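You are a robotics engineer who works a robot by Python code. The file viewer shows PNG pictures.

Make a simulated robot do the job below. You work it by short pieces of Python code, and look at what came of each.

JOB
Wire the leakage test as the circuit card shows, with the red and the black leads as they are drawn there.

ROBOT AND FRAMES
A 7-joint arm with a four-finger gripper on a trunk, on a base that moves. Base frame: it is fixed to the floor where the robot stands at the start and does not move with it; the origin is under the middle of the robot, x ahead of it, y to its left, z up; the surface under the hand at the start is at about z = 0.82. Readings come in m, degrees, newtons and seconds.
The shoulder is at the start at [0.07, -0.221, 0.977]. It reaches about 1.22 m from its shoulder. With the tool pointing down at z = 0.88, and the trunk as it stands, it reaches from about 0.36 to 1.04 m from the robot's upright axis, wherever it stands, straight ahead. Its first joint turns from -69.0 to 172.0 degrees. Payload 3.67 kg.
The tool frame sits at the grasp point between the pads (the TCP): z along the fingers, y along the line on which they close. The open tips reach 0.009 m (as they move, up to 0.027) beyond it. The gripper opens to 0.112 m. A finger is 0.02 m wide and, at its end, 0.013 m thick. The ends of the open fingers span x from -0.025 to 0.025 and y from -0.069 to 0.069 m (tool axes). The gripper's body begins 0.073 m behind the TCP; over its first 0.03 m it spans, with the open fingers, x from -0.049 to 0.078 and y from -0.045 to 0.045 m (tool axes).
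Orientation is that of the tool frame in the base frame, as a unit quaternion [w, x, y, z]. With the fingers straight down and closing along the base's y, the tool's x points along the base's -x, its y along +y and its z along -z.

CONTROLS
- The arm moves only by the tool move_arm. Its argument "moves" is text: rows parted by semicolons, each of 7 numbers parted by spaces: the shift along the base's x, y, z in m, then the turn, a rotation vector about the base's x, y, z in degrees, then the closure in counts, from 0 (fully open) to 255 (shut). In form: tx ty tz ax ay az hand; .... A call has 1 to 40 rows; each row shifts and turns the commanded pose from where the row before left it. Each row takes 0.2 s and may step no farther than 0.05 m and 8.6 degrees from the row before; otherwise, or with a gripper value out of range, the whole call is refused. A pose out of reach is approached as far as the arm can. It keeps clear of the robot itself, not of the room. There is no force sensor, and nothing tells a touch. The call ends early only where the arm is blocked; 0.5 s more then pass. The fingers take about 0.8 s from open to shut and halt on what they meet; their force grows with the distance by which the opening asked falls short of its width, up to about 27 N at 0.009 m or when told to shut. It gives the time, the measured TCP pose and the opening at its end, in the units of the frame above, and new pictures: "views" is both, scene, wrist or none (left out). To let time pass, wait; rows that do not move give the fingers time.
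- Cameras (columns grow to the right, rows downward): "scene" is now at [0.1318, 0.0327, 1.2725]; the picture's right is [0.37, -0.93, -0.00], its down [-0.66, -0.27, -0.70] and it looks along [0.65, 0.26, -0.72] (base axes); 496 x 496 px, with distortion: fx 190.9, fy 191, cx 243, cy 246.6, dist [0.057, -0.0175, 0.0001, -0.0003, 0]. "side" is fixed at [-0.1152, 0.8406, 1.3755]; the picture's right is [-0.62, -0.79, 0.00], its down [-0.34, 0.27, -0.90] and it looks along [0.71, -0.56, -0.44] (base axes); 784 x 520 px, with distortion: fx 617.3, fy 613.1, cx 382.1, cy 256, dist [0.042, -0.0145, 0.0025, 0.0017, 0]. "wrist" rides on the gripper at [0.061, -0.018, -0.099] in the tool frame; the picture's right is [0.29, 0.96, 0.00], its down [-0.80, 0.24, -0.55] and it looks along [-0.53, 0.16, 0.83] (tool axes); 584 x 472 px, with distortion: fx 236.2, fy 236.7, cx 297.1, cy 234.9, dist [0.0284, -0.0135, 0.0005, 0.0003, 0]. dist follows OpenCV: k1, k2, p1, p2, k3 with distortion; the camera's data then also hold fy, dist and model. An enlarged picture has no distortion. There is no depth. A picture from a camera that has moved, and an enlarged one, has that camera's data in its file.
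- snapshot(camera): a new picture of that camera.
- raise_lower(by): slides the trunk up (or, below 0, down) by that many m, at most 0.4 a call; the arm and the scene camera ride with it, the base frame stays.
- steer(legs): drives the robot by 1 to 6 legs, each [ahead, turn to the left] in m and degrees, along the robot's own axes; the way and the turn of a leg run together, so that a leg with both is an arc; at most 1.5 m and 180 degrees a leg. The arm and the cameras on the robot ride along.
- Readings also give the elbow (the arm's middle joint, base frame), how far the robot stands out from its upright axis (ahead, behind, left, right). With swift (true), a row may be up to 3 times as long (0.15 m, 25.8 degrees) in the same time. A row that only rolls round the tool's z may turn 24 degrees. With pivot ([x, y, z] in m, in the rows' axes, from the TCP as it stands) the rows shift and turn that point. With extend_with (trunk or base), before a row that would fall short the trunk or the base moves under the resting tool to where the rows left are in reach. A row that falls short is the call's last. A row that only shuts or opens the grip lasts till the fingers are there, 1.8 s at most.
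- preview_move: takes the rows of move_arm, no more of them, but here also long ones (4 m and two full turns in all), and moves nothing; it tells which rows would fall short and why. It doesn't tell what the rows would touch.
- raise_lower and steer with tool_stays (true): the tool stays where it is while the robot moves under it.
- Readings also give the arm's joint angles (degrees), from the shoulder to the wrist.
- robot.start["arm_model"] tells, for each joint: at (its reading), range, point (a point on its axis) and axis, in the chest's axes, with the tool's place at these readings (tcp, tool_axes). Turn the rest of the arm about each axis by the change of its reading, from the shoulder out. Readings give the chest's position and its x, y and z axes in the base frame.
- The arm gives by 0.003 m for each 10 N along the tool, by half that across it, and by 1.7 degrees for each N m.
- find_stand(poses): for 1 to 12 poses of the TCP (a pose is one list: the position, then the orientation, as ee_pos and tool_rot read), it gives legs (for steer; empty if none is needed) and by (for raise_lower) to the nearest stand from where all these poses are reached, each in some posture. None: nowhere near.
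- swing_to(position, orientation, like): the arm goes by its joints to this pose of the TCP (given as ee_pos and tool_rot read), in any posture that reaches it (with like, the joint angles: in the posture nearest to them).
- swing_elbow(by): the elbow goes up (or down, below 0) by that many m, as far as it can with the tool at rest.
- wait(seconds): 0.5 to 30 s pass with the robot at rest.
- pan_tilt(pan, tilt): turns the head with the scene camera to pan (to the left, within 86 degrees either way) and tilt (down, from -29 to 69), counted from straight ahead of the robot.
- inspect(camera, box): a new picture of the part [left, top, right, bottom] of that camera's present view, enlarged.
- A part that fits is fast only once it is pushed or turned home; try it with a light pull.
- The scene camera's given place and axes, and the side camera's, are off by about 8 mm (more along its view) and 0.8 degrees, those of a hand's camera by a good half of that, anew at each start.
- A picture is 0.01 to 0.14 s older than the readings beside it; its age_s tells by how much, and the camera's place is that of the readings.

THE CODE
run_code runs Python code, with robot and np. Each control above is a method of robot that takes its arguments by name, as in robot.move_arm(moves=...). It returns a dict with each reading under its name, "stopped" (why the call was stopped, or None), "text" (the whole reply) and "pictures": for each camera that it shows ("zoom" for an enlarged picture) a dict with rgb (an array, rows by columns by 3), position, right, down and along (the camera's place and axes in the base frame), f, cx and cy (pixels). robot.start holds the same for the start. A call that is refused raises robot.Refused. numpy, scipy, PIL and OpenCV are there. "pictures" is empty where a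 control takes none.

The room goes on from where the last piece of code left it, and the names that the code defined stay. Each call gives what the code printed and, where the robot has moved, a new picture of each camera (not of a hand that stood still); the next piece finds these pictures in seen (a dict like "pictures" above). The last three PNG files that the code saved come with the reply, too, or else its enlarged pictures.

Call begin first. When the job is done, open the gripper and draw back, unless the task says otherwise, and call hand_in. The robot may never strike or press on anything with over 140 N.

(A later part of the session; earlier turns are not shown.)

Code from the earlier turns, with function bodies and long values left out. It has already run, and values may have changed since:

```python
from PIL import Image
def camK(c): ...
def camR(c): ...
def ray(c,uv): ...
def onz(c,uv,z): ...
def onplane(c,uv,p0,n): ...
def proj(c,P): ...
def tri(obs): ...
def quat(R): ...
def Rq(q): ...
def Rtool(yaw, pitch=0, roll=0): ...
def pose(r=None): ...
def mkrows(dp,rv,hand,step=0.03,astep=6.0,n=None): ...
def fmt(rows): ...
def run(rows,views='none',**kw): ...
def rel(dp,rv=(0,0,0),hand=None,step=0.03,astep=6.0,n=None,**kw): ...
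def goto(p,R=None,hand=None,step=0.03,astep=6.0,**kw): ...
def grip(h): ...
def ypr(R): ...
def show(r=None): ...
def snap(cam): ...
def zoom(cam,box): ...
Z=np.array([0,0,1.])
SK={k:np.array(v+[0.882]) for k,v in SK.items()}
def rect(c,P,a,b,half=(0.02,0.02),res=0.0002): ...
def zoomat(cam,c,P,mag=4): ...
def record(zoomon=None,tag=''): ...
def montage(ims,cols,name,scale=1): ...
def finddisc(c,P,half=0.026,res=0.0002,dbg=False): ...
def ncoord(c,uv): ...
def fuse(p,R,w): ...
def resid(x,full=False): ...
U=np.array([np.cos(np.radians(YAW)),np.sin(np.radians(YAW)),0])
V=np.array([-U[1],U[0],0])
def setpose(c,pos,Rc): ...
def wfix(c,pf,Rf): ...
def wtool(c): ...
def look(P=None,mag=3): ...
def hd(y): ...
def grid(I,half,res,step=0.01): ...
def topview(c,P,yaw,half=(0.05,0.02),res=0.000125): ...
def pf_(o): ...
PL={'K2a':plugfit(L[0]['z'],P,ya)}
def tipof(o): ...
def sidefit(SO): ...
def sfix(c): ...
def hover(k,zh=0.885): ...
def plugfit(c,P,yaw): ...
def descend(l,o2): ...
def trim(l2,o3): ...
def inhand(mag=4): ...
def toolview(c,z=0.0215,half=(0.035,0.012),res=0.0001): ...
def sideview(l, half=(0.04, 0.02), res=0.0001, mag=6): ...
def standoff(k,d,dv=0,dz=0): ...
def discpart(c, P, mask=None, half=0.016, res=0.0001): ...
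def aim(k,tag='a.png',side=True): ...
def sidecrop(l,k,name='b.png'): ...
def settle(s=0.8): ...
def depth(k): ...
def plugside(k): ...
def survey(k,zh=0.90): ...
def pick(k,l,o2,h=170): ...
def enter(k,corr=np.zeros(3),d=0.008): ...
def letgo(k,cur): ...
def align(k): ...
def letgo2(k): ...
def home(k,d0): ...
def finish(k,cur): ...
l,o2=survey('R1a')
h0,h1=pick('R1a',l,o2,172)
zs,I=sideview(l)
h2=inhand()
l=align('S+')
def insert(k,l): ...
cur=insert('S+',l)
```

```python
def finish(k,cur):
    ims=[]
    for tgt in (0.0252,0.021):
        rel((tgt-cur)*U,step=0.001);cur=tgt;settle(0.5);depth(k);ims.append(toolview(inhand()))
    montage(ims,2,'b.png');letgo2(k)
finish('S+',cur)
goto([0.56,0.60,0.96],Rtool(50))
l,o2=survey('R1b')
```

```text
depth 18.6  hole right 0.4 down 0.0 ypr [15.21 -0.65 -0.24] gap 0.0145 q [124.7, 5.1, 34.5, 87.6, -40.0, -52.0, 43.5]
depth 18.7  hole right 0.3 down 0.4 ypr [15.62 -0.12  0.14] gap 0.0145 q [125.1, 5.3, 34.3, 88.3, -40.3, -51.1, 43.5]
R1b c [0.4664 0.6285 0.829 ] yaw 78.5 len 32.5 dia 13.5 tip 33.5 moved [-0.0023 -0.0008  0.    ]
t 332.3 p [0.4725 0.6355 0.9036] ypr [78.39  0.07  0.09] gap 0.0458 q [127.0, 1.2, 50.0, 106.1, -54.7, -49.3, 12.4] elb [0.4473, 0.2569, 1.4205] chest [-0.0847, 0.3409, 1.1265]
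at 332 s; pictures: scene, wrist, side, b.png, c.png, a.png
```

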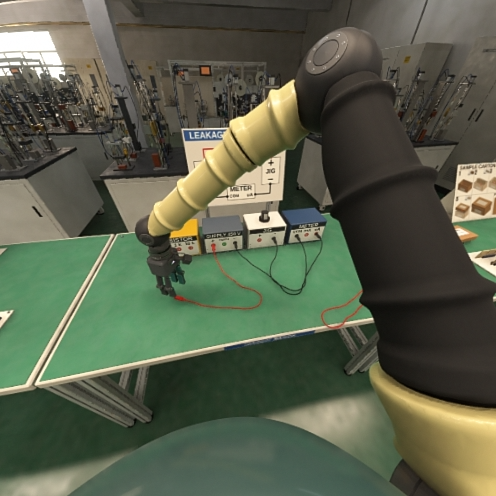

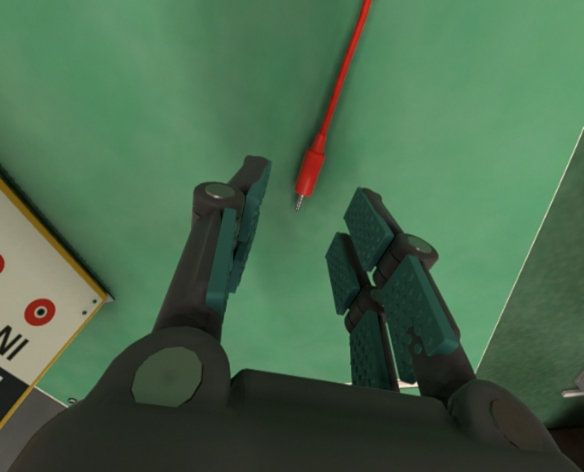

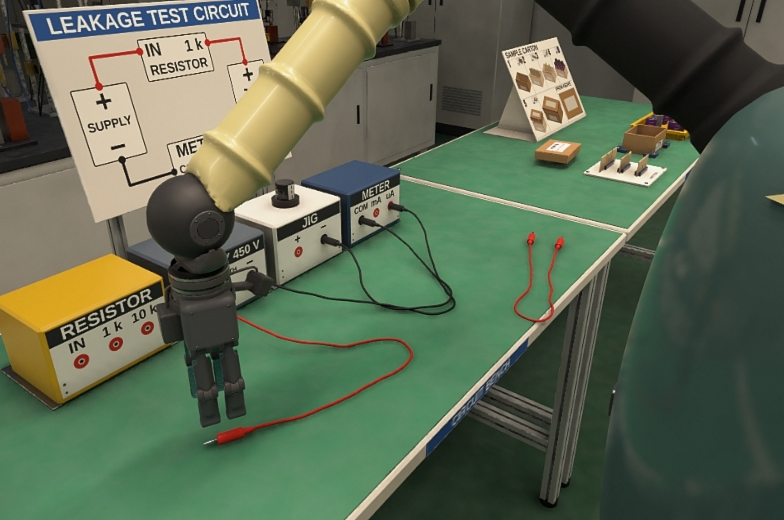

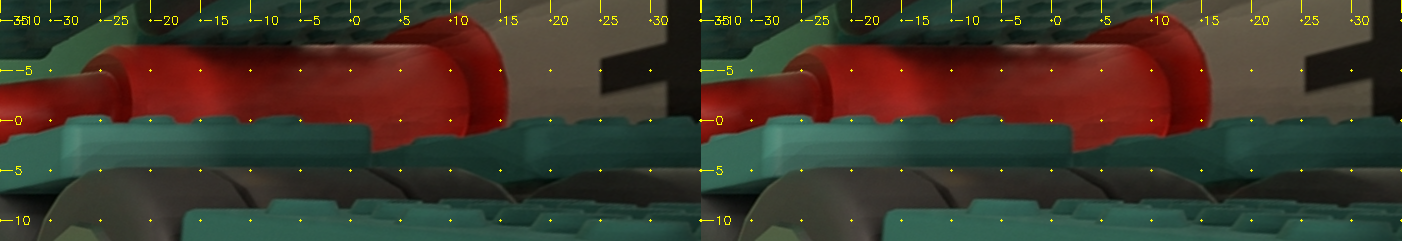

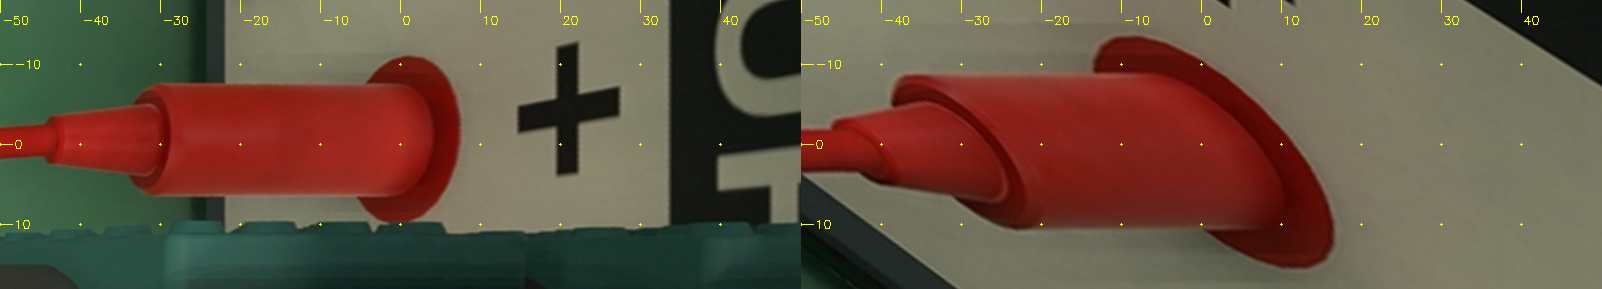

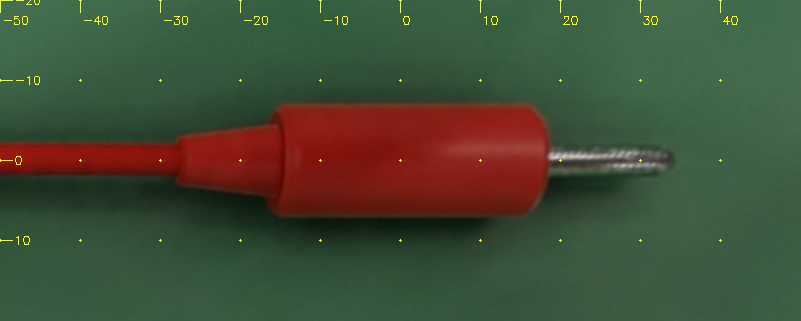

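```python
h0,h1=pick('R1b',l,o2,172)
goto(SK['IN']-0.125*U+0.025*Z-0.03*V,Rtool(73),step=0.012);settle();show()
l=look();zs,I=sideview(l);h2=inhand()
montage([I,np.vstack([toolview(h0),toolview(h2)])],2,'a.png')
```

```text
hover in tool [-0.0147  0.0016  0.0369] z 0.8659345940133575
down in tool [-0.0148 -0.0018  0.0217] z 0.8507674703255521 dyaw -0.1233010465735731
t 338.3 p [0.4633 0.6129 0.8498] ypr [78.88 -0.09  0.07] gap 0.0132 q [125.2, 0.2, 46.0, 109.2, -58.5, -43.8, 15.1] elb [0.4551, 0.2673, 1.4035] chest [-0.0847, 0.3411, 1.1266]
t 343.1 p [0.5535 0.6765 0.901 ] ypr [72.69 -0.11 -0.34] gap 0.0132 q [122.2, -0.9, 49.6, 92.4, -51.8, -54.9, 9.4] elb [0.467, 0.2819, 1.381] chest [-0.0854, 0.3412, 1.1269]
at 343 s; pictures: scene, wrist, side, a.png
```

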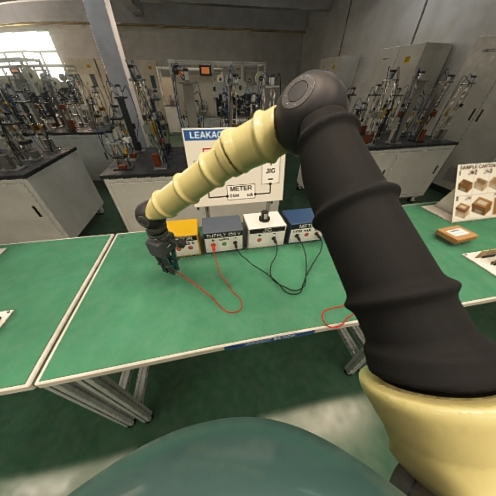

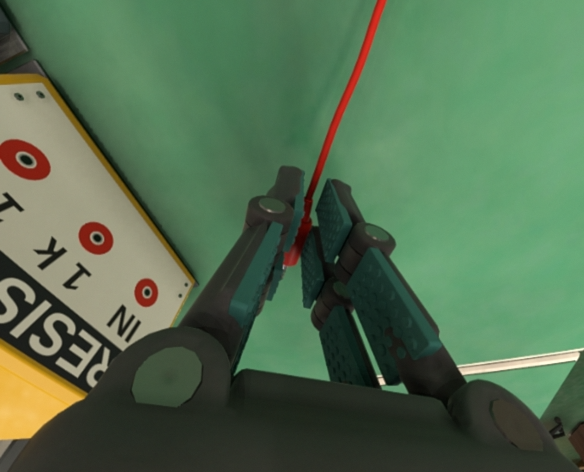

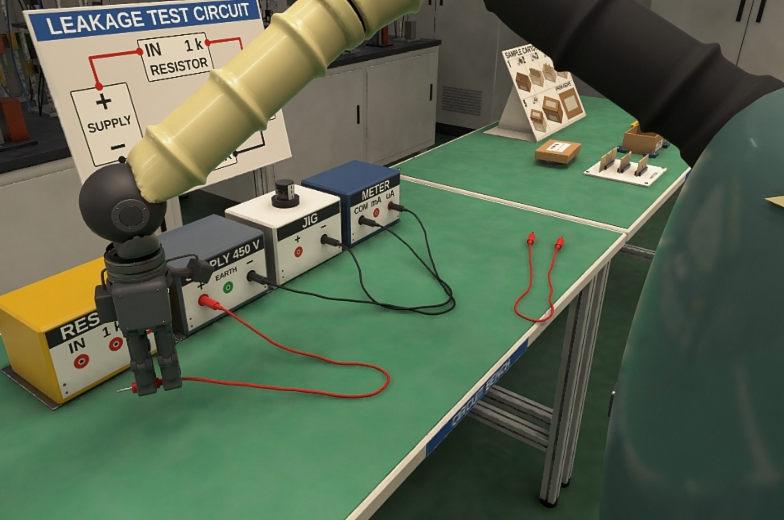

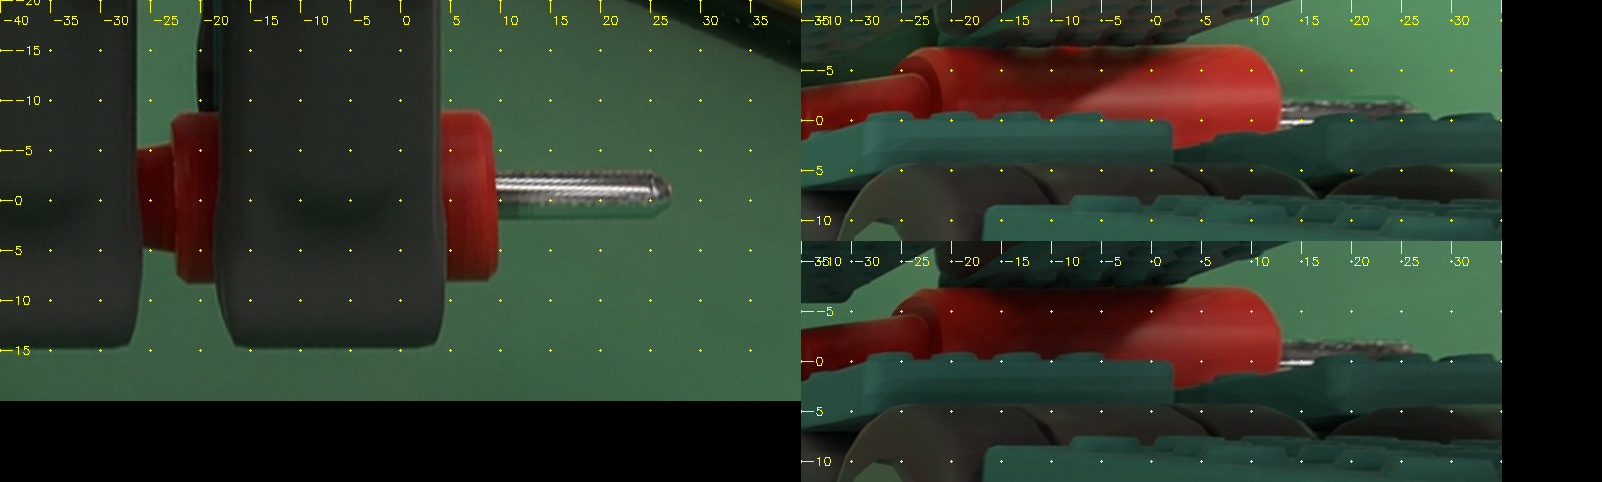

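```python
TIP=np.array([-0.051,0.0003,0.0214])
l=align('IN')
```

```text
IN dist 12.9 wrist: hole is right -0.6 down 0.7 (r 10.44 n 48) | model right -0.5 down 1.3 ypr [15.5   0.09  0.23]
IN dist 6.0 wrist: hole is right -0.2 down 1.8 (r 10.62 n 44) | model right -0.2 down 1.7 ypr [15.54  0.03  0.2 ]
IN dist 6.4 wrist: hole is right -0.2 down -0.4 (r 10.56 n 48) | model right -0.7 down 0.1 ypr [15.52  0.04  0.24]
at 352 s; pictures: scene, wrist, side, a.png, b.png
```

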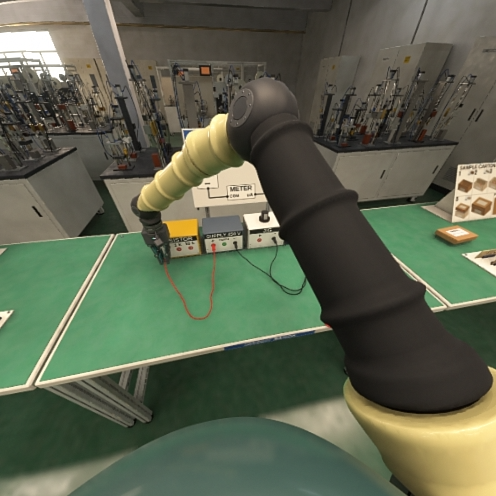

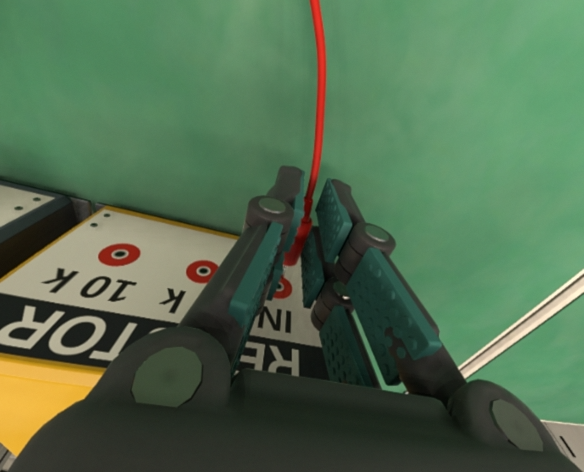

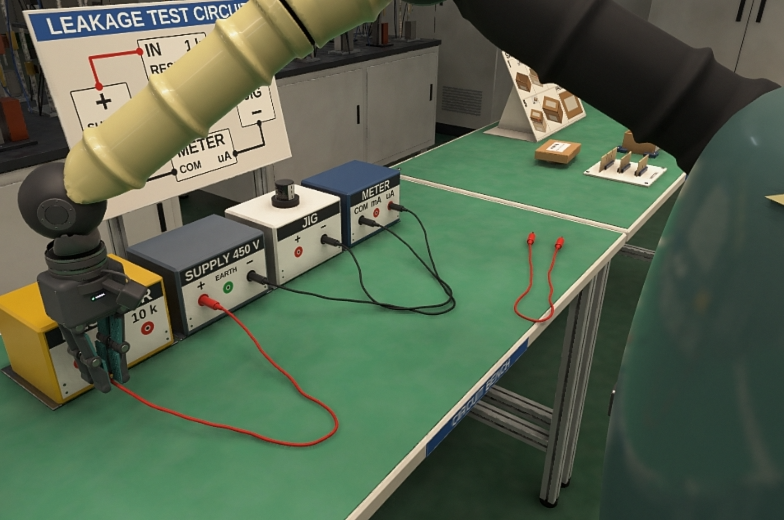

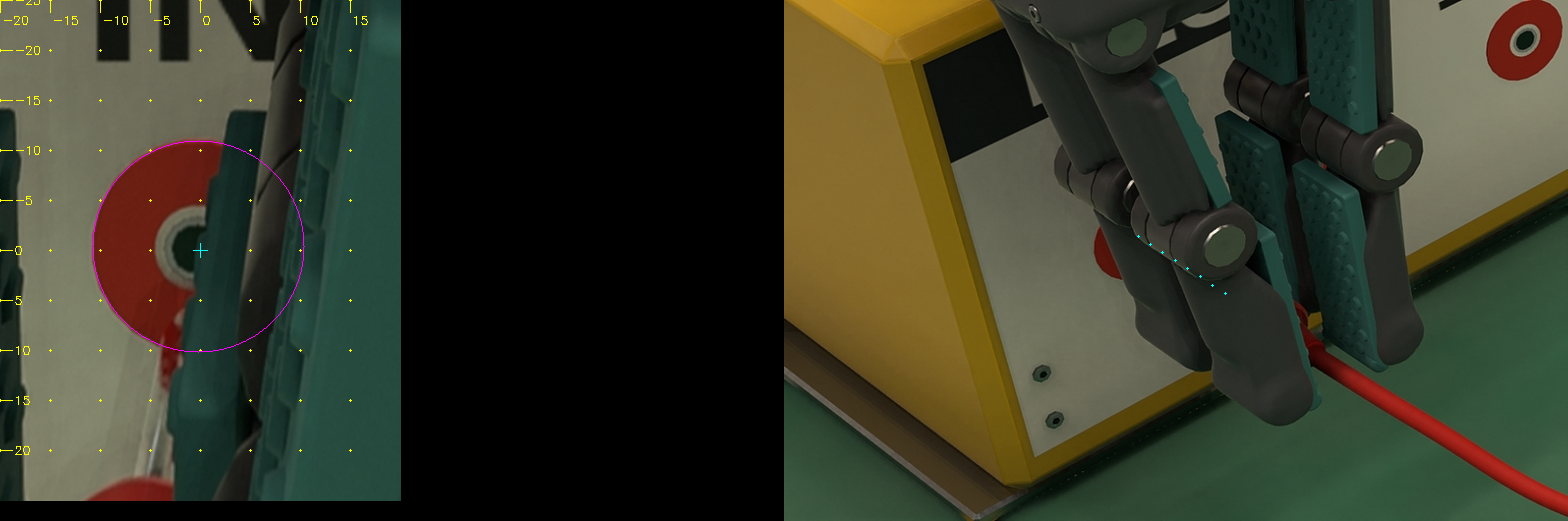

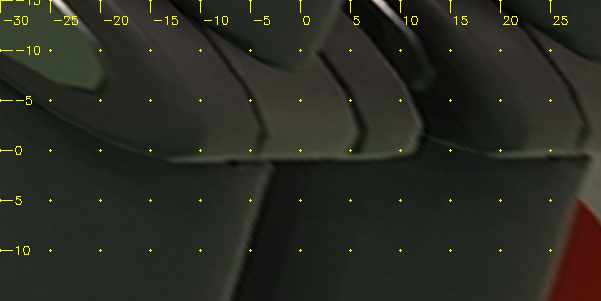

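```python
cur=insert('IN',l)
```

```text
IN dist -7.0 wrist: hole is right 0.0 down -0.4 (r 10.54 n 48) | model right -0.6 down 0.5 ypr [15.44  0.03  0.03]
t 355.9 p [0.626  0.7305 0.8971] ypr [15.4 -0.   0. ] gap 0.0132 q [121.3, -10.4, 40.5, 76.0, -35.8, -55.5, 51.3] elb [0.4447, 0.3592, 1.3646] chest [-0.0846, 0.3434, 1.1274]
cmd 13.0 depth 11.7  hole right 0.3 down 0.6 ypr [15.86 -0.26  0.17] gap 0.0132 q [120.7, -10.4, 40.5, 74.8, -35.6, -56.2, 50.3]
cmd 19.0 depth 18.1  hole right -0.1 down 0.8 ypr [15.67 -0.23  0.19] gap 0.0132 q [120.3, -10.5, 40.4, 73.7, -35.4, -56.7, 49.8]
cmd 21.5 depth 18.3  hole right -0.2 down 0.7 ypr [15.68 -0.38  0.21] gap 0.0132 q [120.2, -10.6, 40.3, 73.5, -35.3, -56.9, 49.6]
cmd 23.5 depth 17.8  hole right 0.2 down 0.3 ypr [15.71 -0.51  0.15] gap 0.0132 q [120.1, -10.6, 40.4, 73.4, -35.2, -57.0, 49.5]
cmd 16.5 depth 17.6  hole right -0.5 down -0.2 ypr [15.66  0.05  0.11] gap 0.0132 q [120.2, -10.3, 40.8, 74.0, -36.4, -56.5, 50.7]
at 365 s; pictures: scene, wrist, side, a.png, c.png, b.png
```

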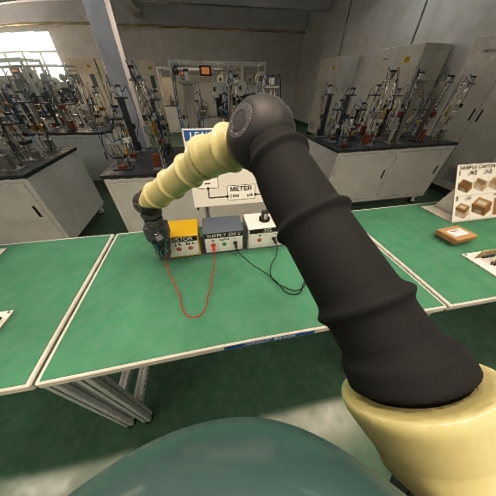

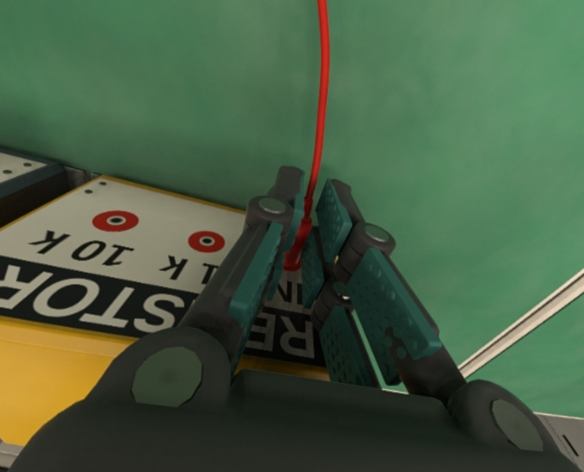

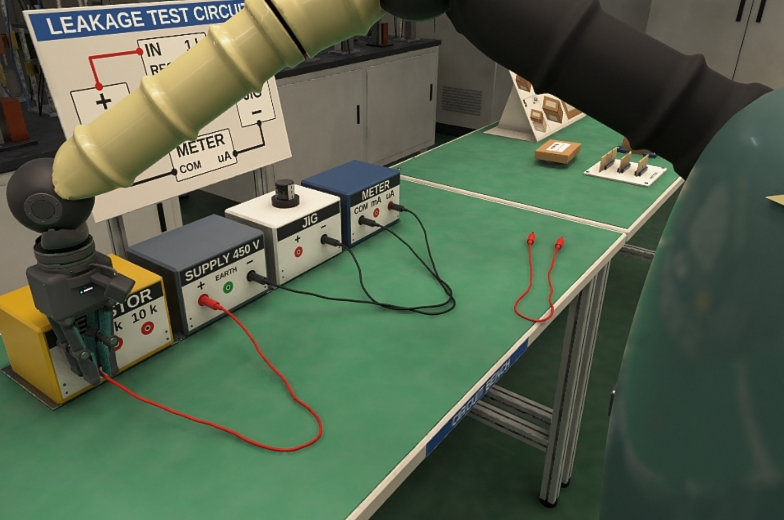

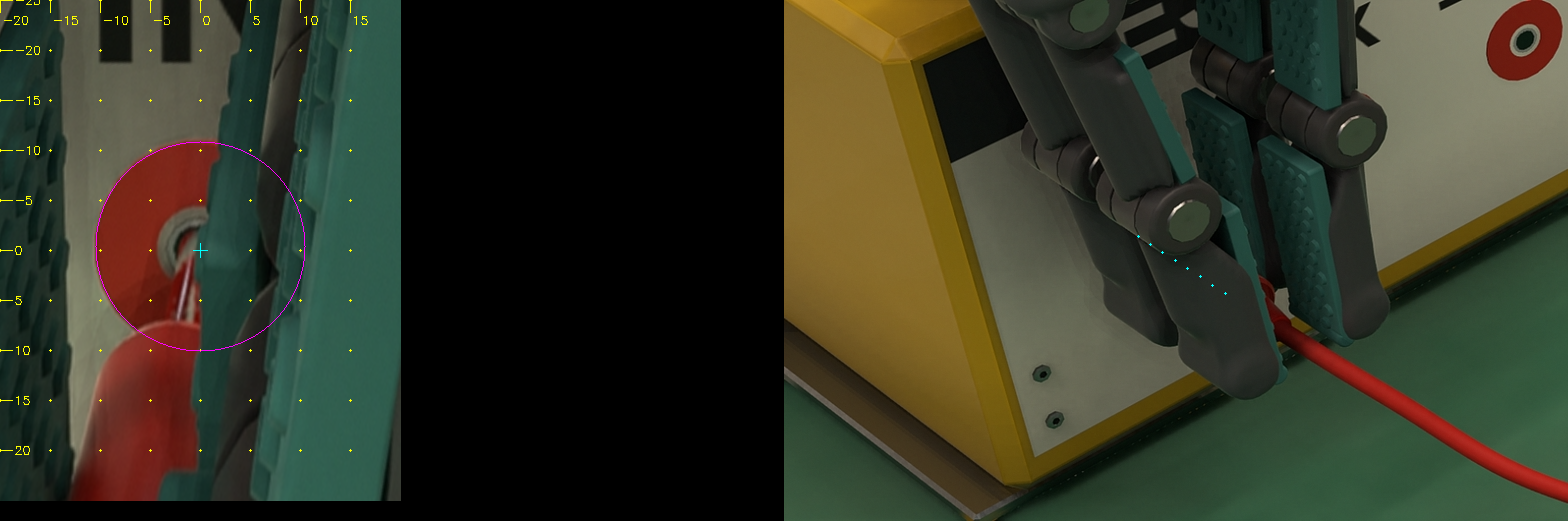

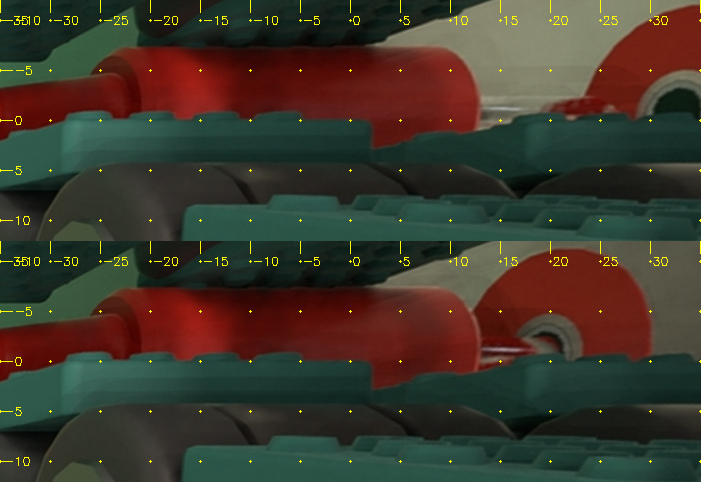

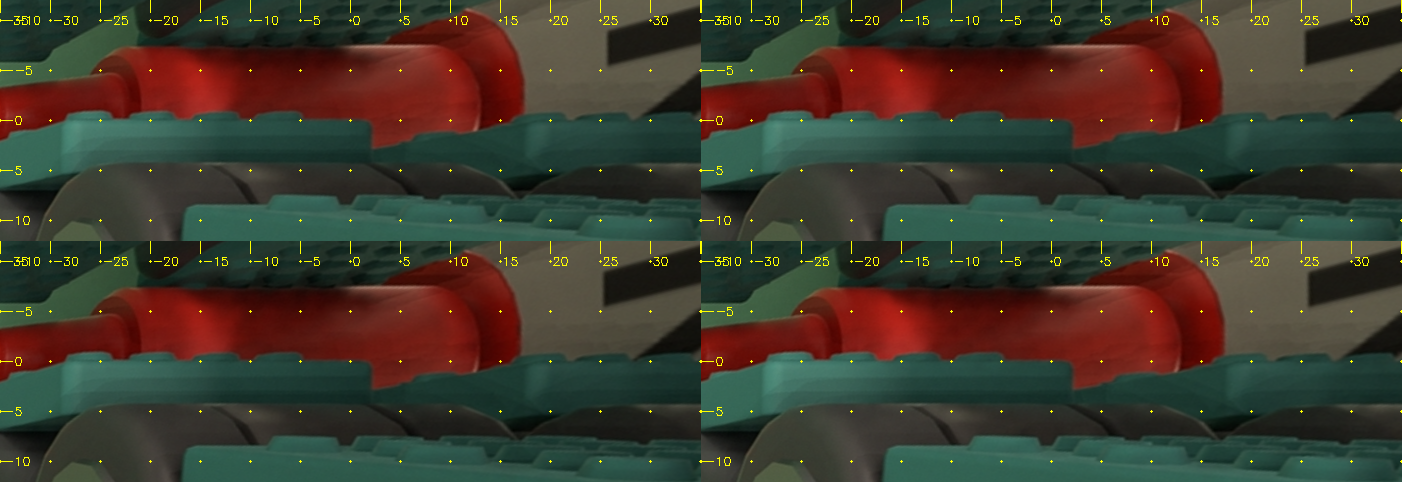

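```python
rel((0.022-cur)*U,step=0.001);rel(-0.003*U,step=0.001);settle(0.5);letgo2('IN')
goto([0.58,0.62,1.0],Rtool(10))
goto([0.62,0.0,1.0],Rtool(-45))
sd1=sfix(snap('side'))
print(onz(sd1,(531,238),0.829),onz(sd1,(560,243),0.829))
zz=sfix(zoom('side',[470,215,610,335]))
Image.fromarray(grid(rect(zz,[0.55,-0.04,0.826],np.array([0,-1.,0]),np.array([-1.,0,0]),(0.2,0.15),0.0005),(0.2,0.15),0.0005,0.05)).save('a.png')
l=look()
Image.fromarray(grid(rect(l['w'],[0.55,-0.04,0.826],np.array([0,-1.,0]),np.array([-1.,0,0]),(0.2,0.15),0.0005),(0.2,0.15),0.0005,0.05)).save('b.png')
```

```text
[ 0.6249 -0.1244  0.829 ] [ 0.5726 -0.152   0.829 ]
at 380 s; pictures: scene, wrist, side, c.png, a.png, b.png
```

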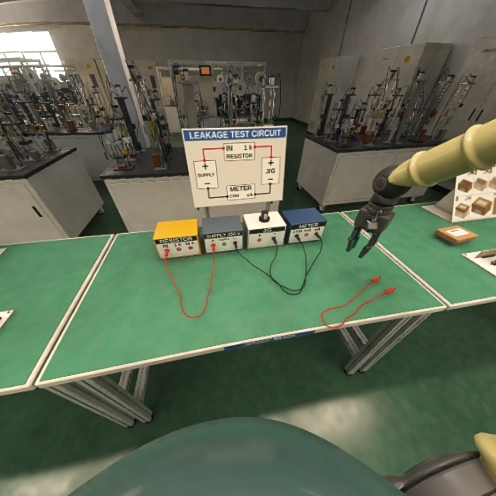

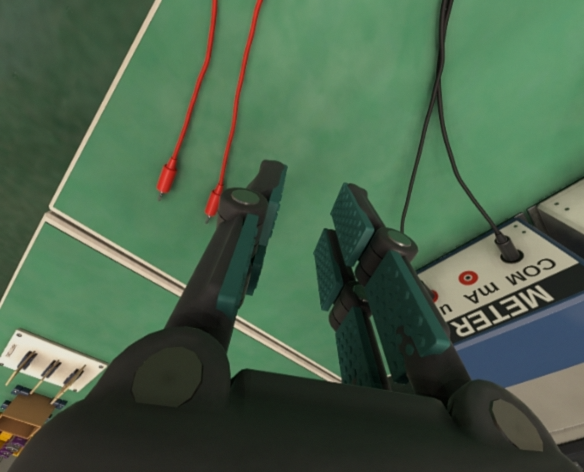

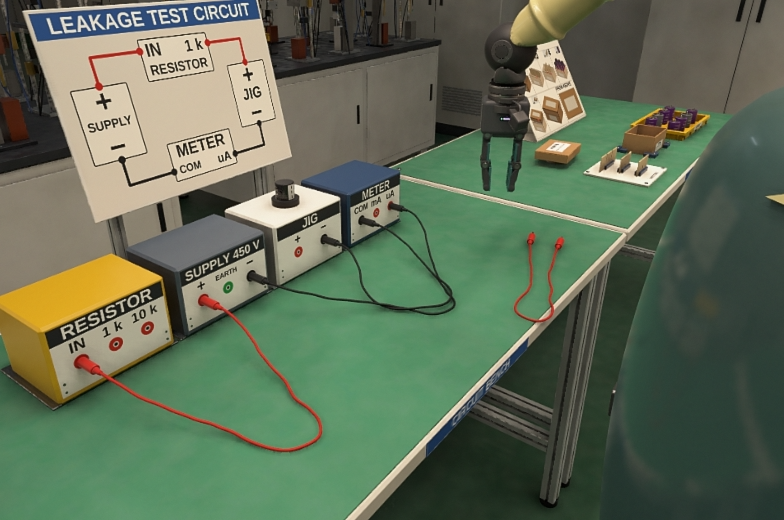

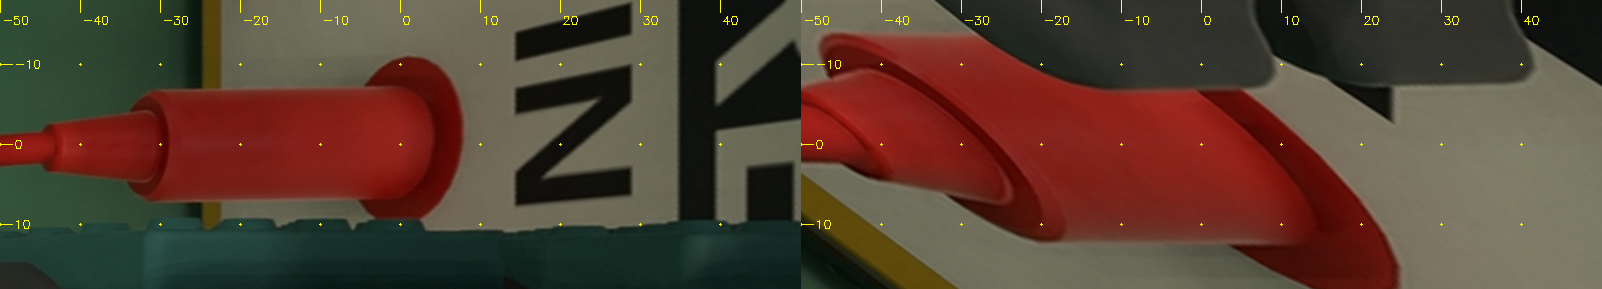

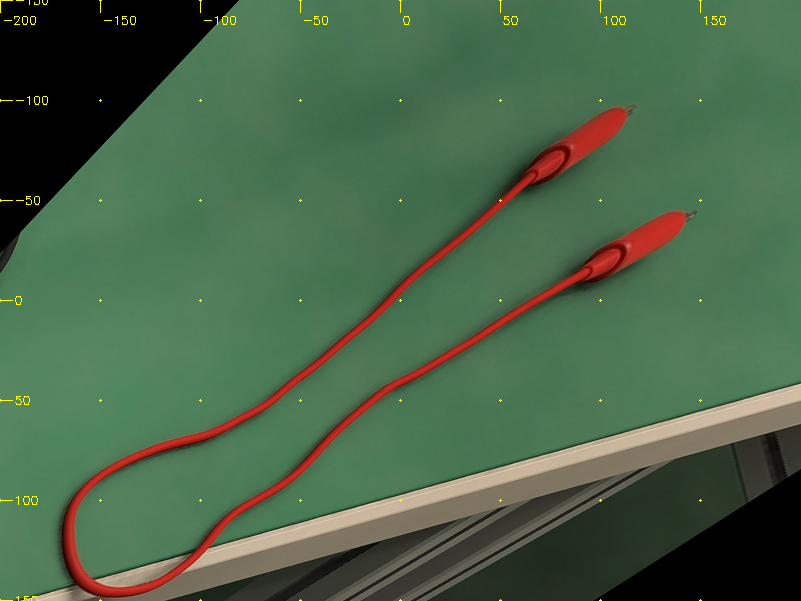

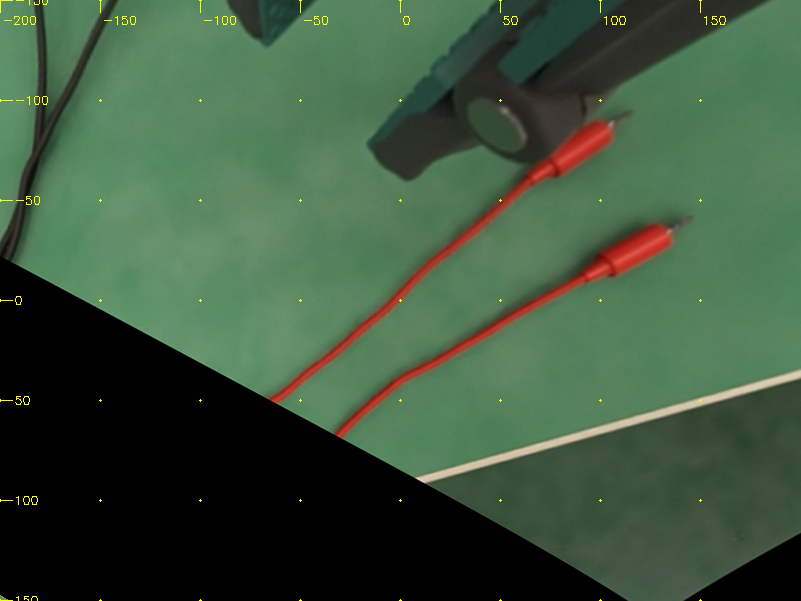

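```python
PL['R2a']={'c':np.array([0.626,-0.127,0.829]),'yaw':-55.}
l,o2=survey('R2a')
```

```text
R2a c [ 0.6255 -0.1256  0.829 ] yaw -55.8 len 32.5 dia 13.5 tip 33.5 moved [-0.0005  0.0014  0.    ]
t 382.6 p [ 0.6307 -0.1308  0.8965] ypr [-55.03  -0.25  -0.26] gap 0.0465 q [156.9, 42.7, -18.6, 106.7, -43.9, -42.4, 65.8] elb [0.2906, -0.1672, 1.457] chest [-0.0843, 0.3414, 1.1262]
at 383 s; pictures: scene, wrist, side, a.png
```

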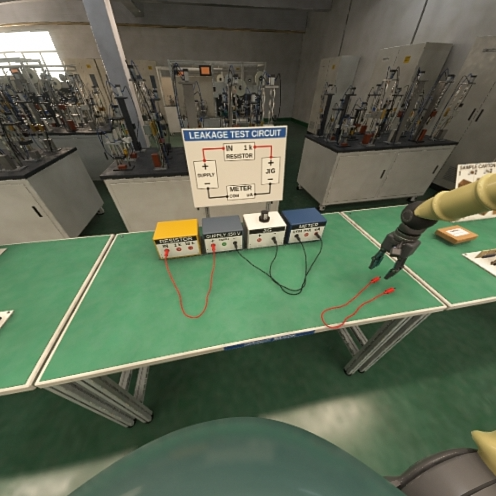

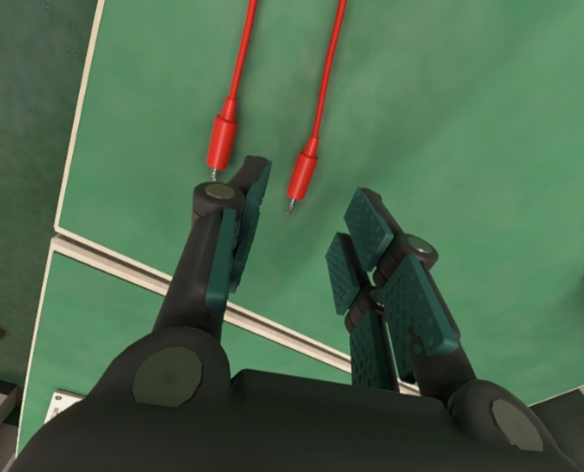

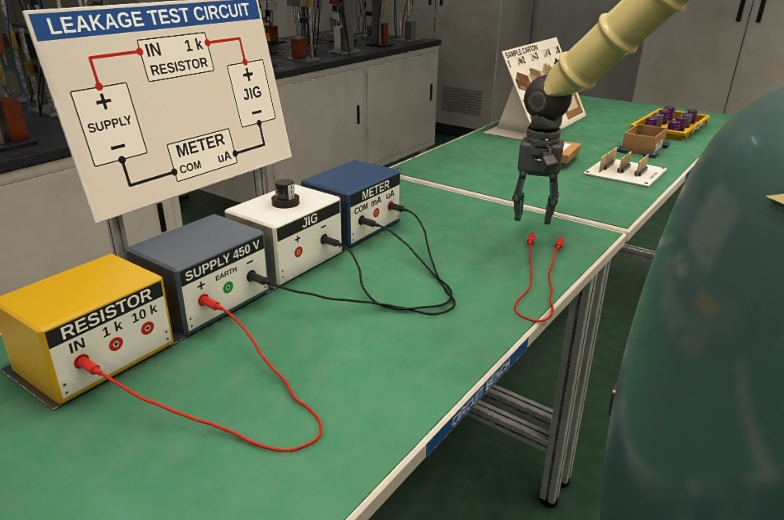

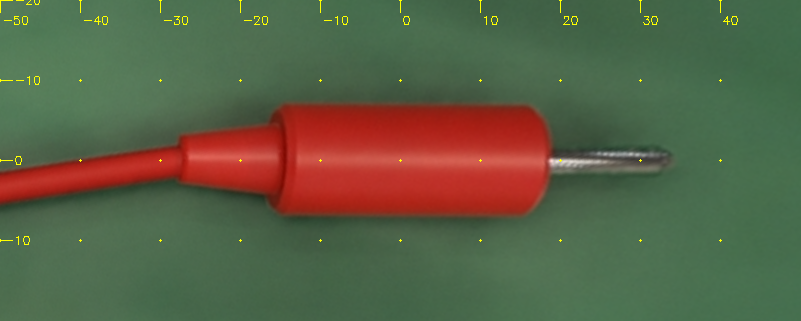

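```python
GZ=0.8500
h0,h1=pick('R2a',l,o2,175)
goto([0.71,-0.10,0.93],Rtool(-35),step=0.012)
goto([0.745,0.02,0.975],Rtool(-8),step=0.012);settle();show()
```

```text
hover in tool [-0.0149  0.0003  0.0414] z 0.8704330893658774
down in tool [-0.0154 -0.0007  0.0236] z 0.8526276925407934 dyaw -0.11288350236814182
t 389.9 p [ 0.6159 -0.1142  0.8511] ypr [-55.69  -0.21   0.15] gap 0.0133 q [152.8, 42.6, -18.3, 109.3, -45.7, -36.3, 69.1] elb [0.3135, -0.1651, 1.4445] chest [-0.0848, 0.3411, 1.1267]
t 397.9 p [0.743  0.0192 0.975 ] ypr [-8.15 -0.09 -0.35] gap 0.0133 q [146.3, 40.8, 7.3, 96.0, -46.9, -57.4, 32.8] elb [0.3553, -0.1251, 1.4369] chest [-0.0844, 0.3411, 1.1257]
at 398 s; pictures: scene, wrist, side, 857_zoom.png, 861_zoom.png, 864_zoom.png
```

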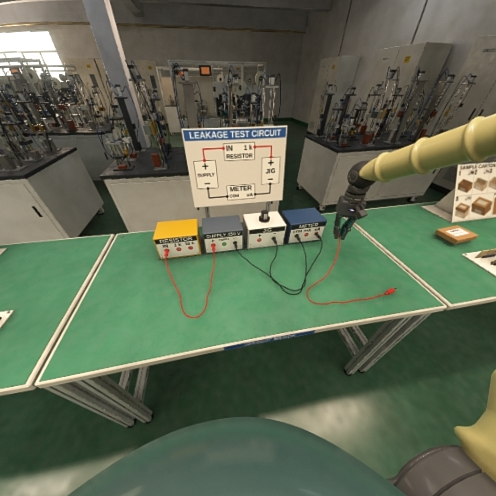

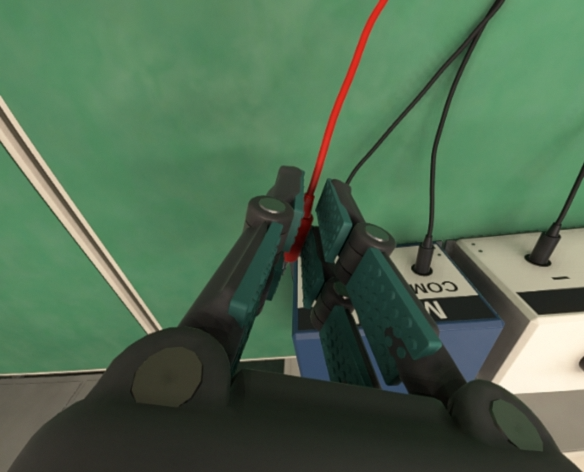

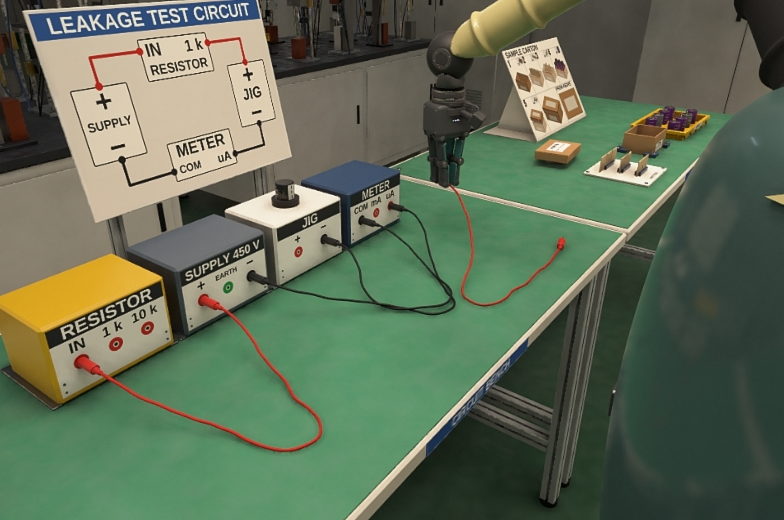

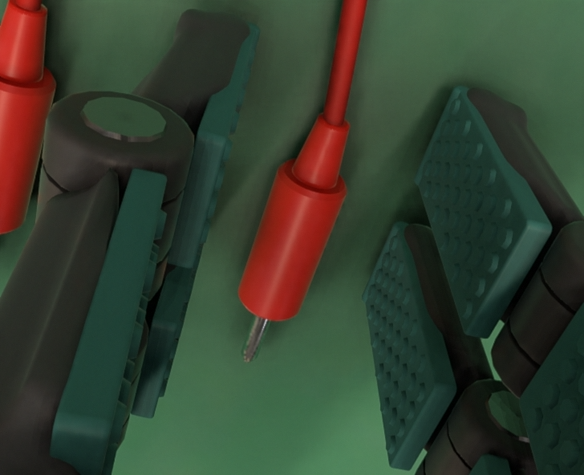

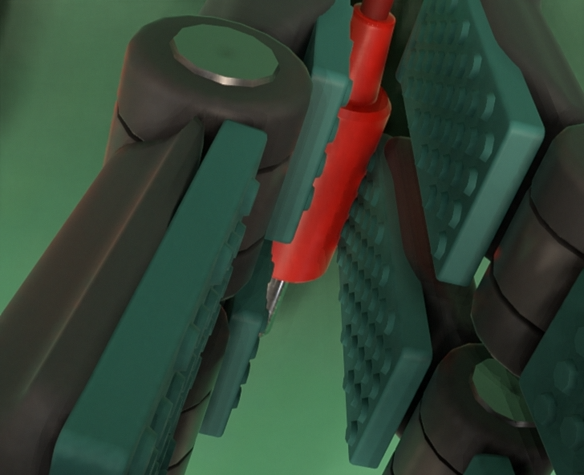

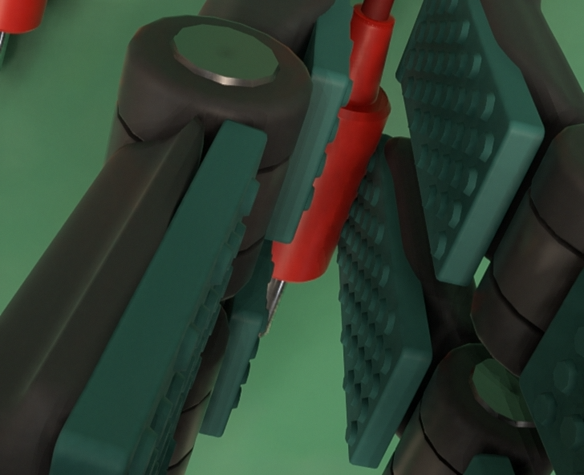

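```python
goto([0.725,0.15,1.03],Rtool(20),step=0.012)
goto([0.675,0.29,0.99],Rtool(48),step=0.012)
goto(SK['J+']-0.115*U+0.045*Z,Rtool(52),step=0.012);settle();show()
l=look();zs,I=sideview(l);h2=inhand()
montage([I,np.vstack([toolview(h0),toolview(h2)])],2,'a.png')
```

```text
t 406.8 p [0.6685 0.3112 0.9227] ypr [52.1   0.21 -0.1 ] gap 0.0133 q [134.0, 28.3, 29.0, 106.6, -54.7, -51.2, 5.5] elb [0.4352, 0.0022, 1.4304] chest [-0.0841, 0.3406, 1.1267]
at 407 s; pictures: scene, wrist, side, a.png
```

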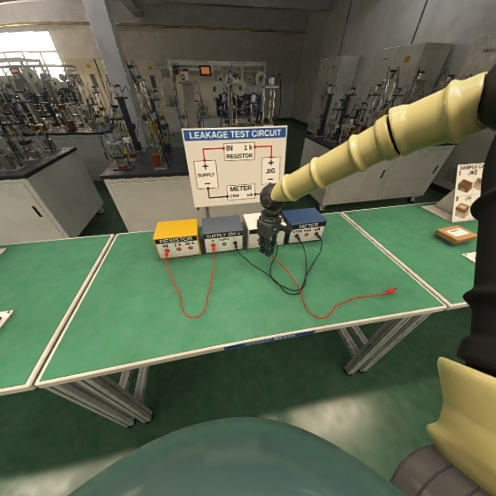

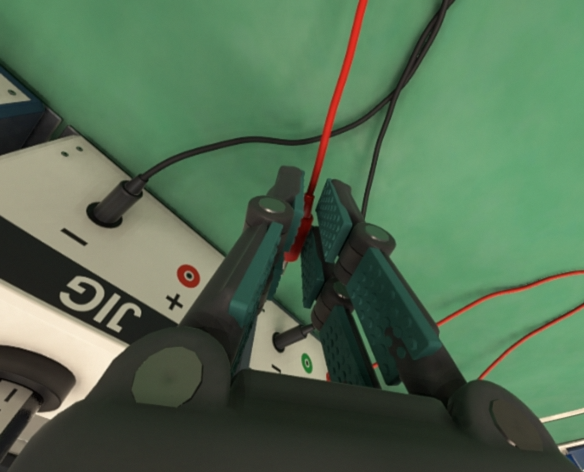

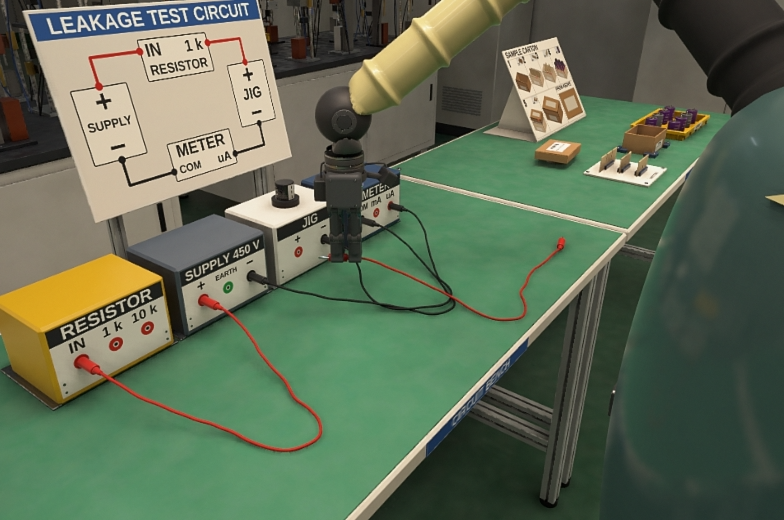

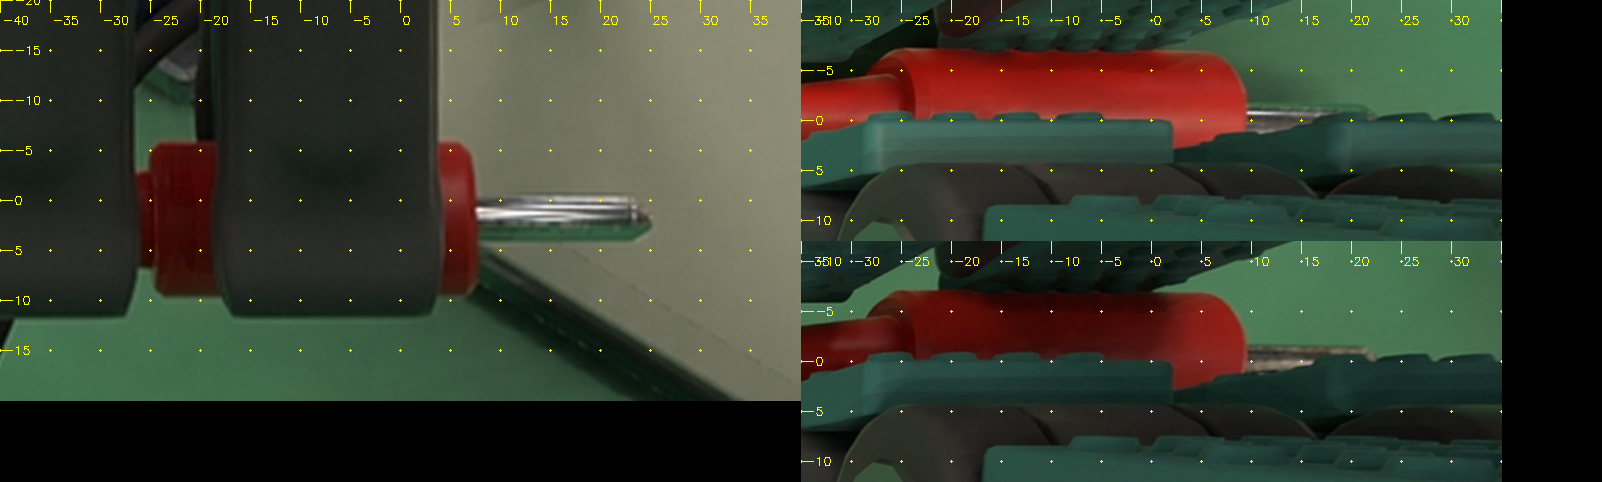

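```python
TIP=np.array([-0.0495,0.0002,0.0236])
l=align('J+')
```

```text
J+ dist 12.3 wrist: hole is right -0.2 down -0.9 (r 10.54 n 47) | model right -0.8 down 0.2 ypr [15.59  0.16  0.14]
J+ dist 6.1 wrist: hole is right -0.4 down 0.9 (r 10.55 n 46) | model right -0.3 down 0.8 ypr [15.55  0.15  0.19]
J+ dist 6.1 wrist: hole is right -0.0 down -0.3 (r 10.53 n 44) | model right -0.3 down -1.0 ypr [15.59  0.13  0.2 ]
J+ dist 6.1 wrist: hole is right -0.0 down -0.2 (r 10.50 n 43) | model right 0.1 down -1.1 ypr [15.58  0.13  0.2 ]
J+ dist 5.8 wrist: hole is right 0.0 down 0.2 (r 10.61 n 43) | model right -0.7 down -0.5 ypr [15.59  0.13  0.2 ]
at 419 s; pictures: scene, wrist, side, a.png, b.png
```

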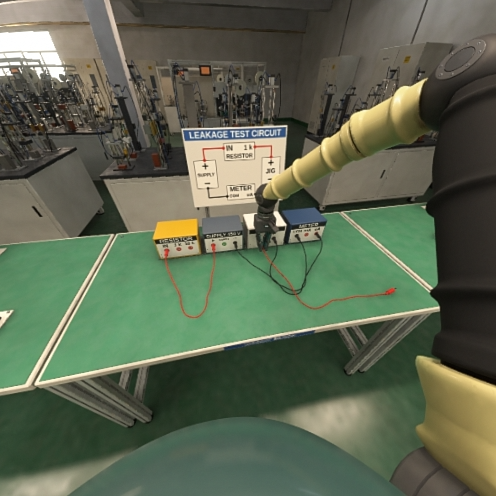

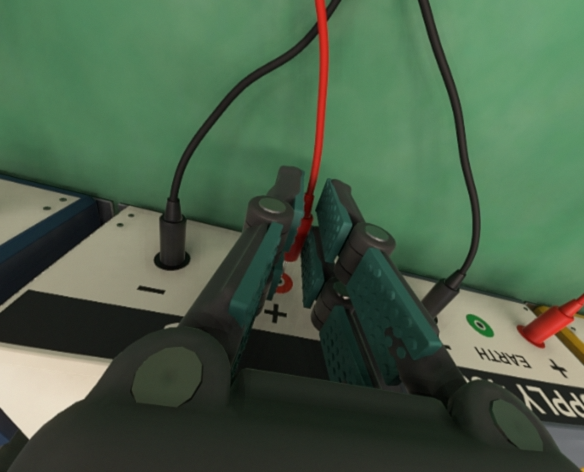

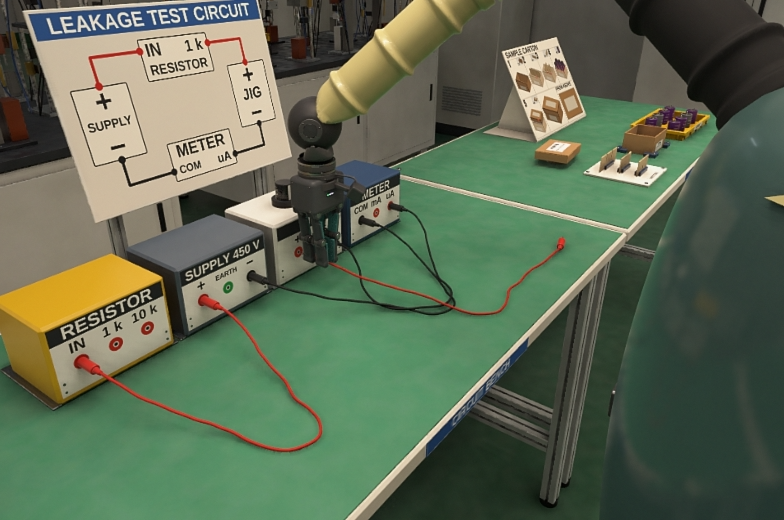

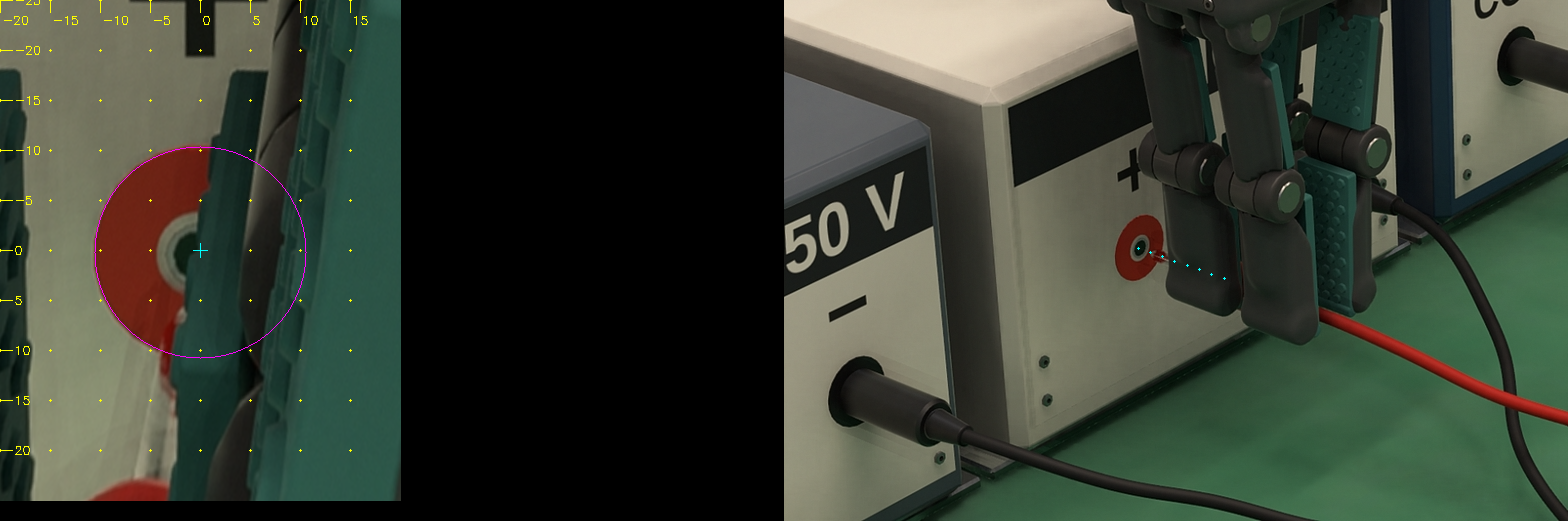

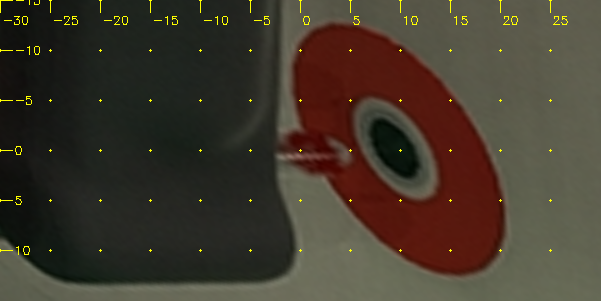

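```python
l['e']=0.0006*Z;l['d']=0.0053
cur=insert('J+',l)
```

```text
J+ dist -3.5 wrist: hole is right -0.1 down 0.8 (r 10.55 n 44) | model right -0.5 down 0.2 ypr [15.39 -0.03  0.12]
t 421.9 p [0.7349 0.3304 0.8994] ypr [15.4  -0.1   0.13] gap 0.0133 q [130.0, 20.8, 24.9, 95.5, -44.4, -49.1, 32.0] elb [0.46, 0.0687, 1.4159] chest [-0.084, 0.3404, 1.1262]
not advanced as expected
at 422 s; pictures: scene, wrist, side, a.png, b.png, c.png
```

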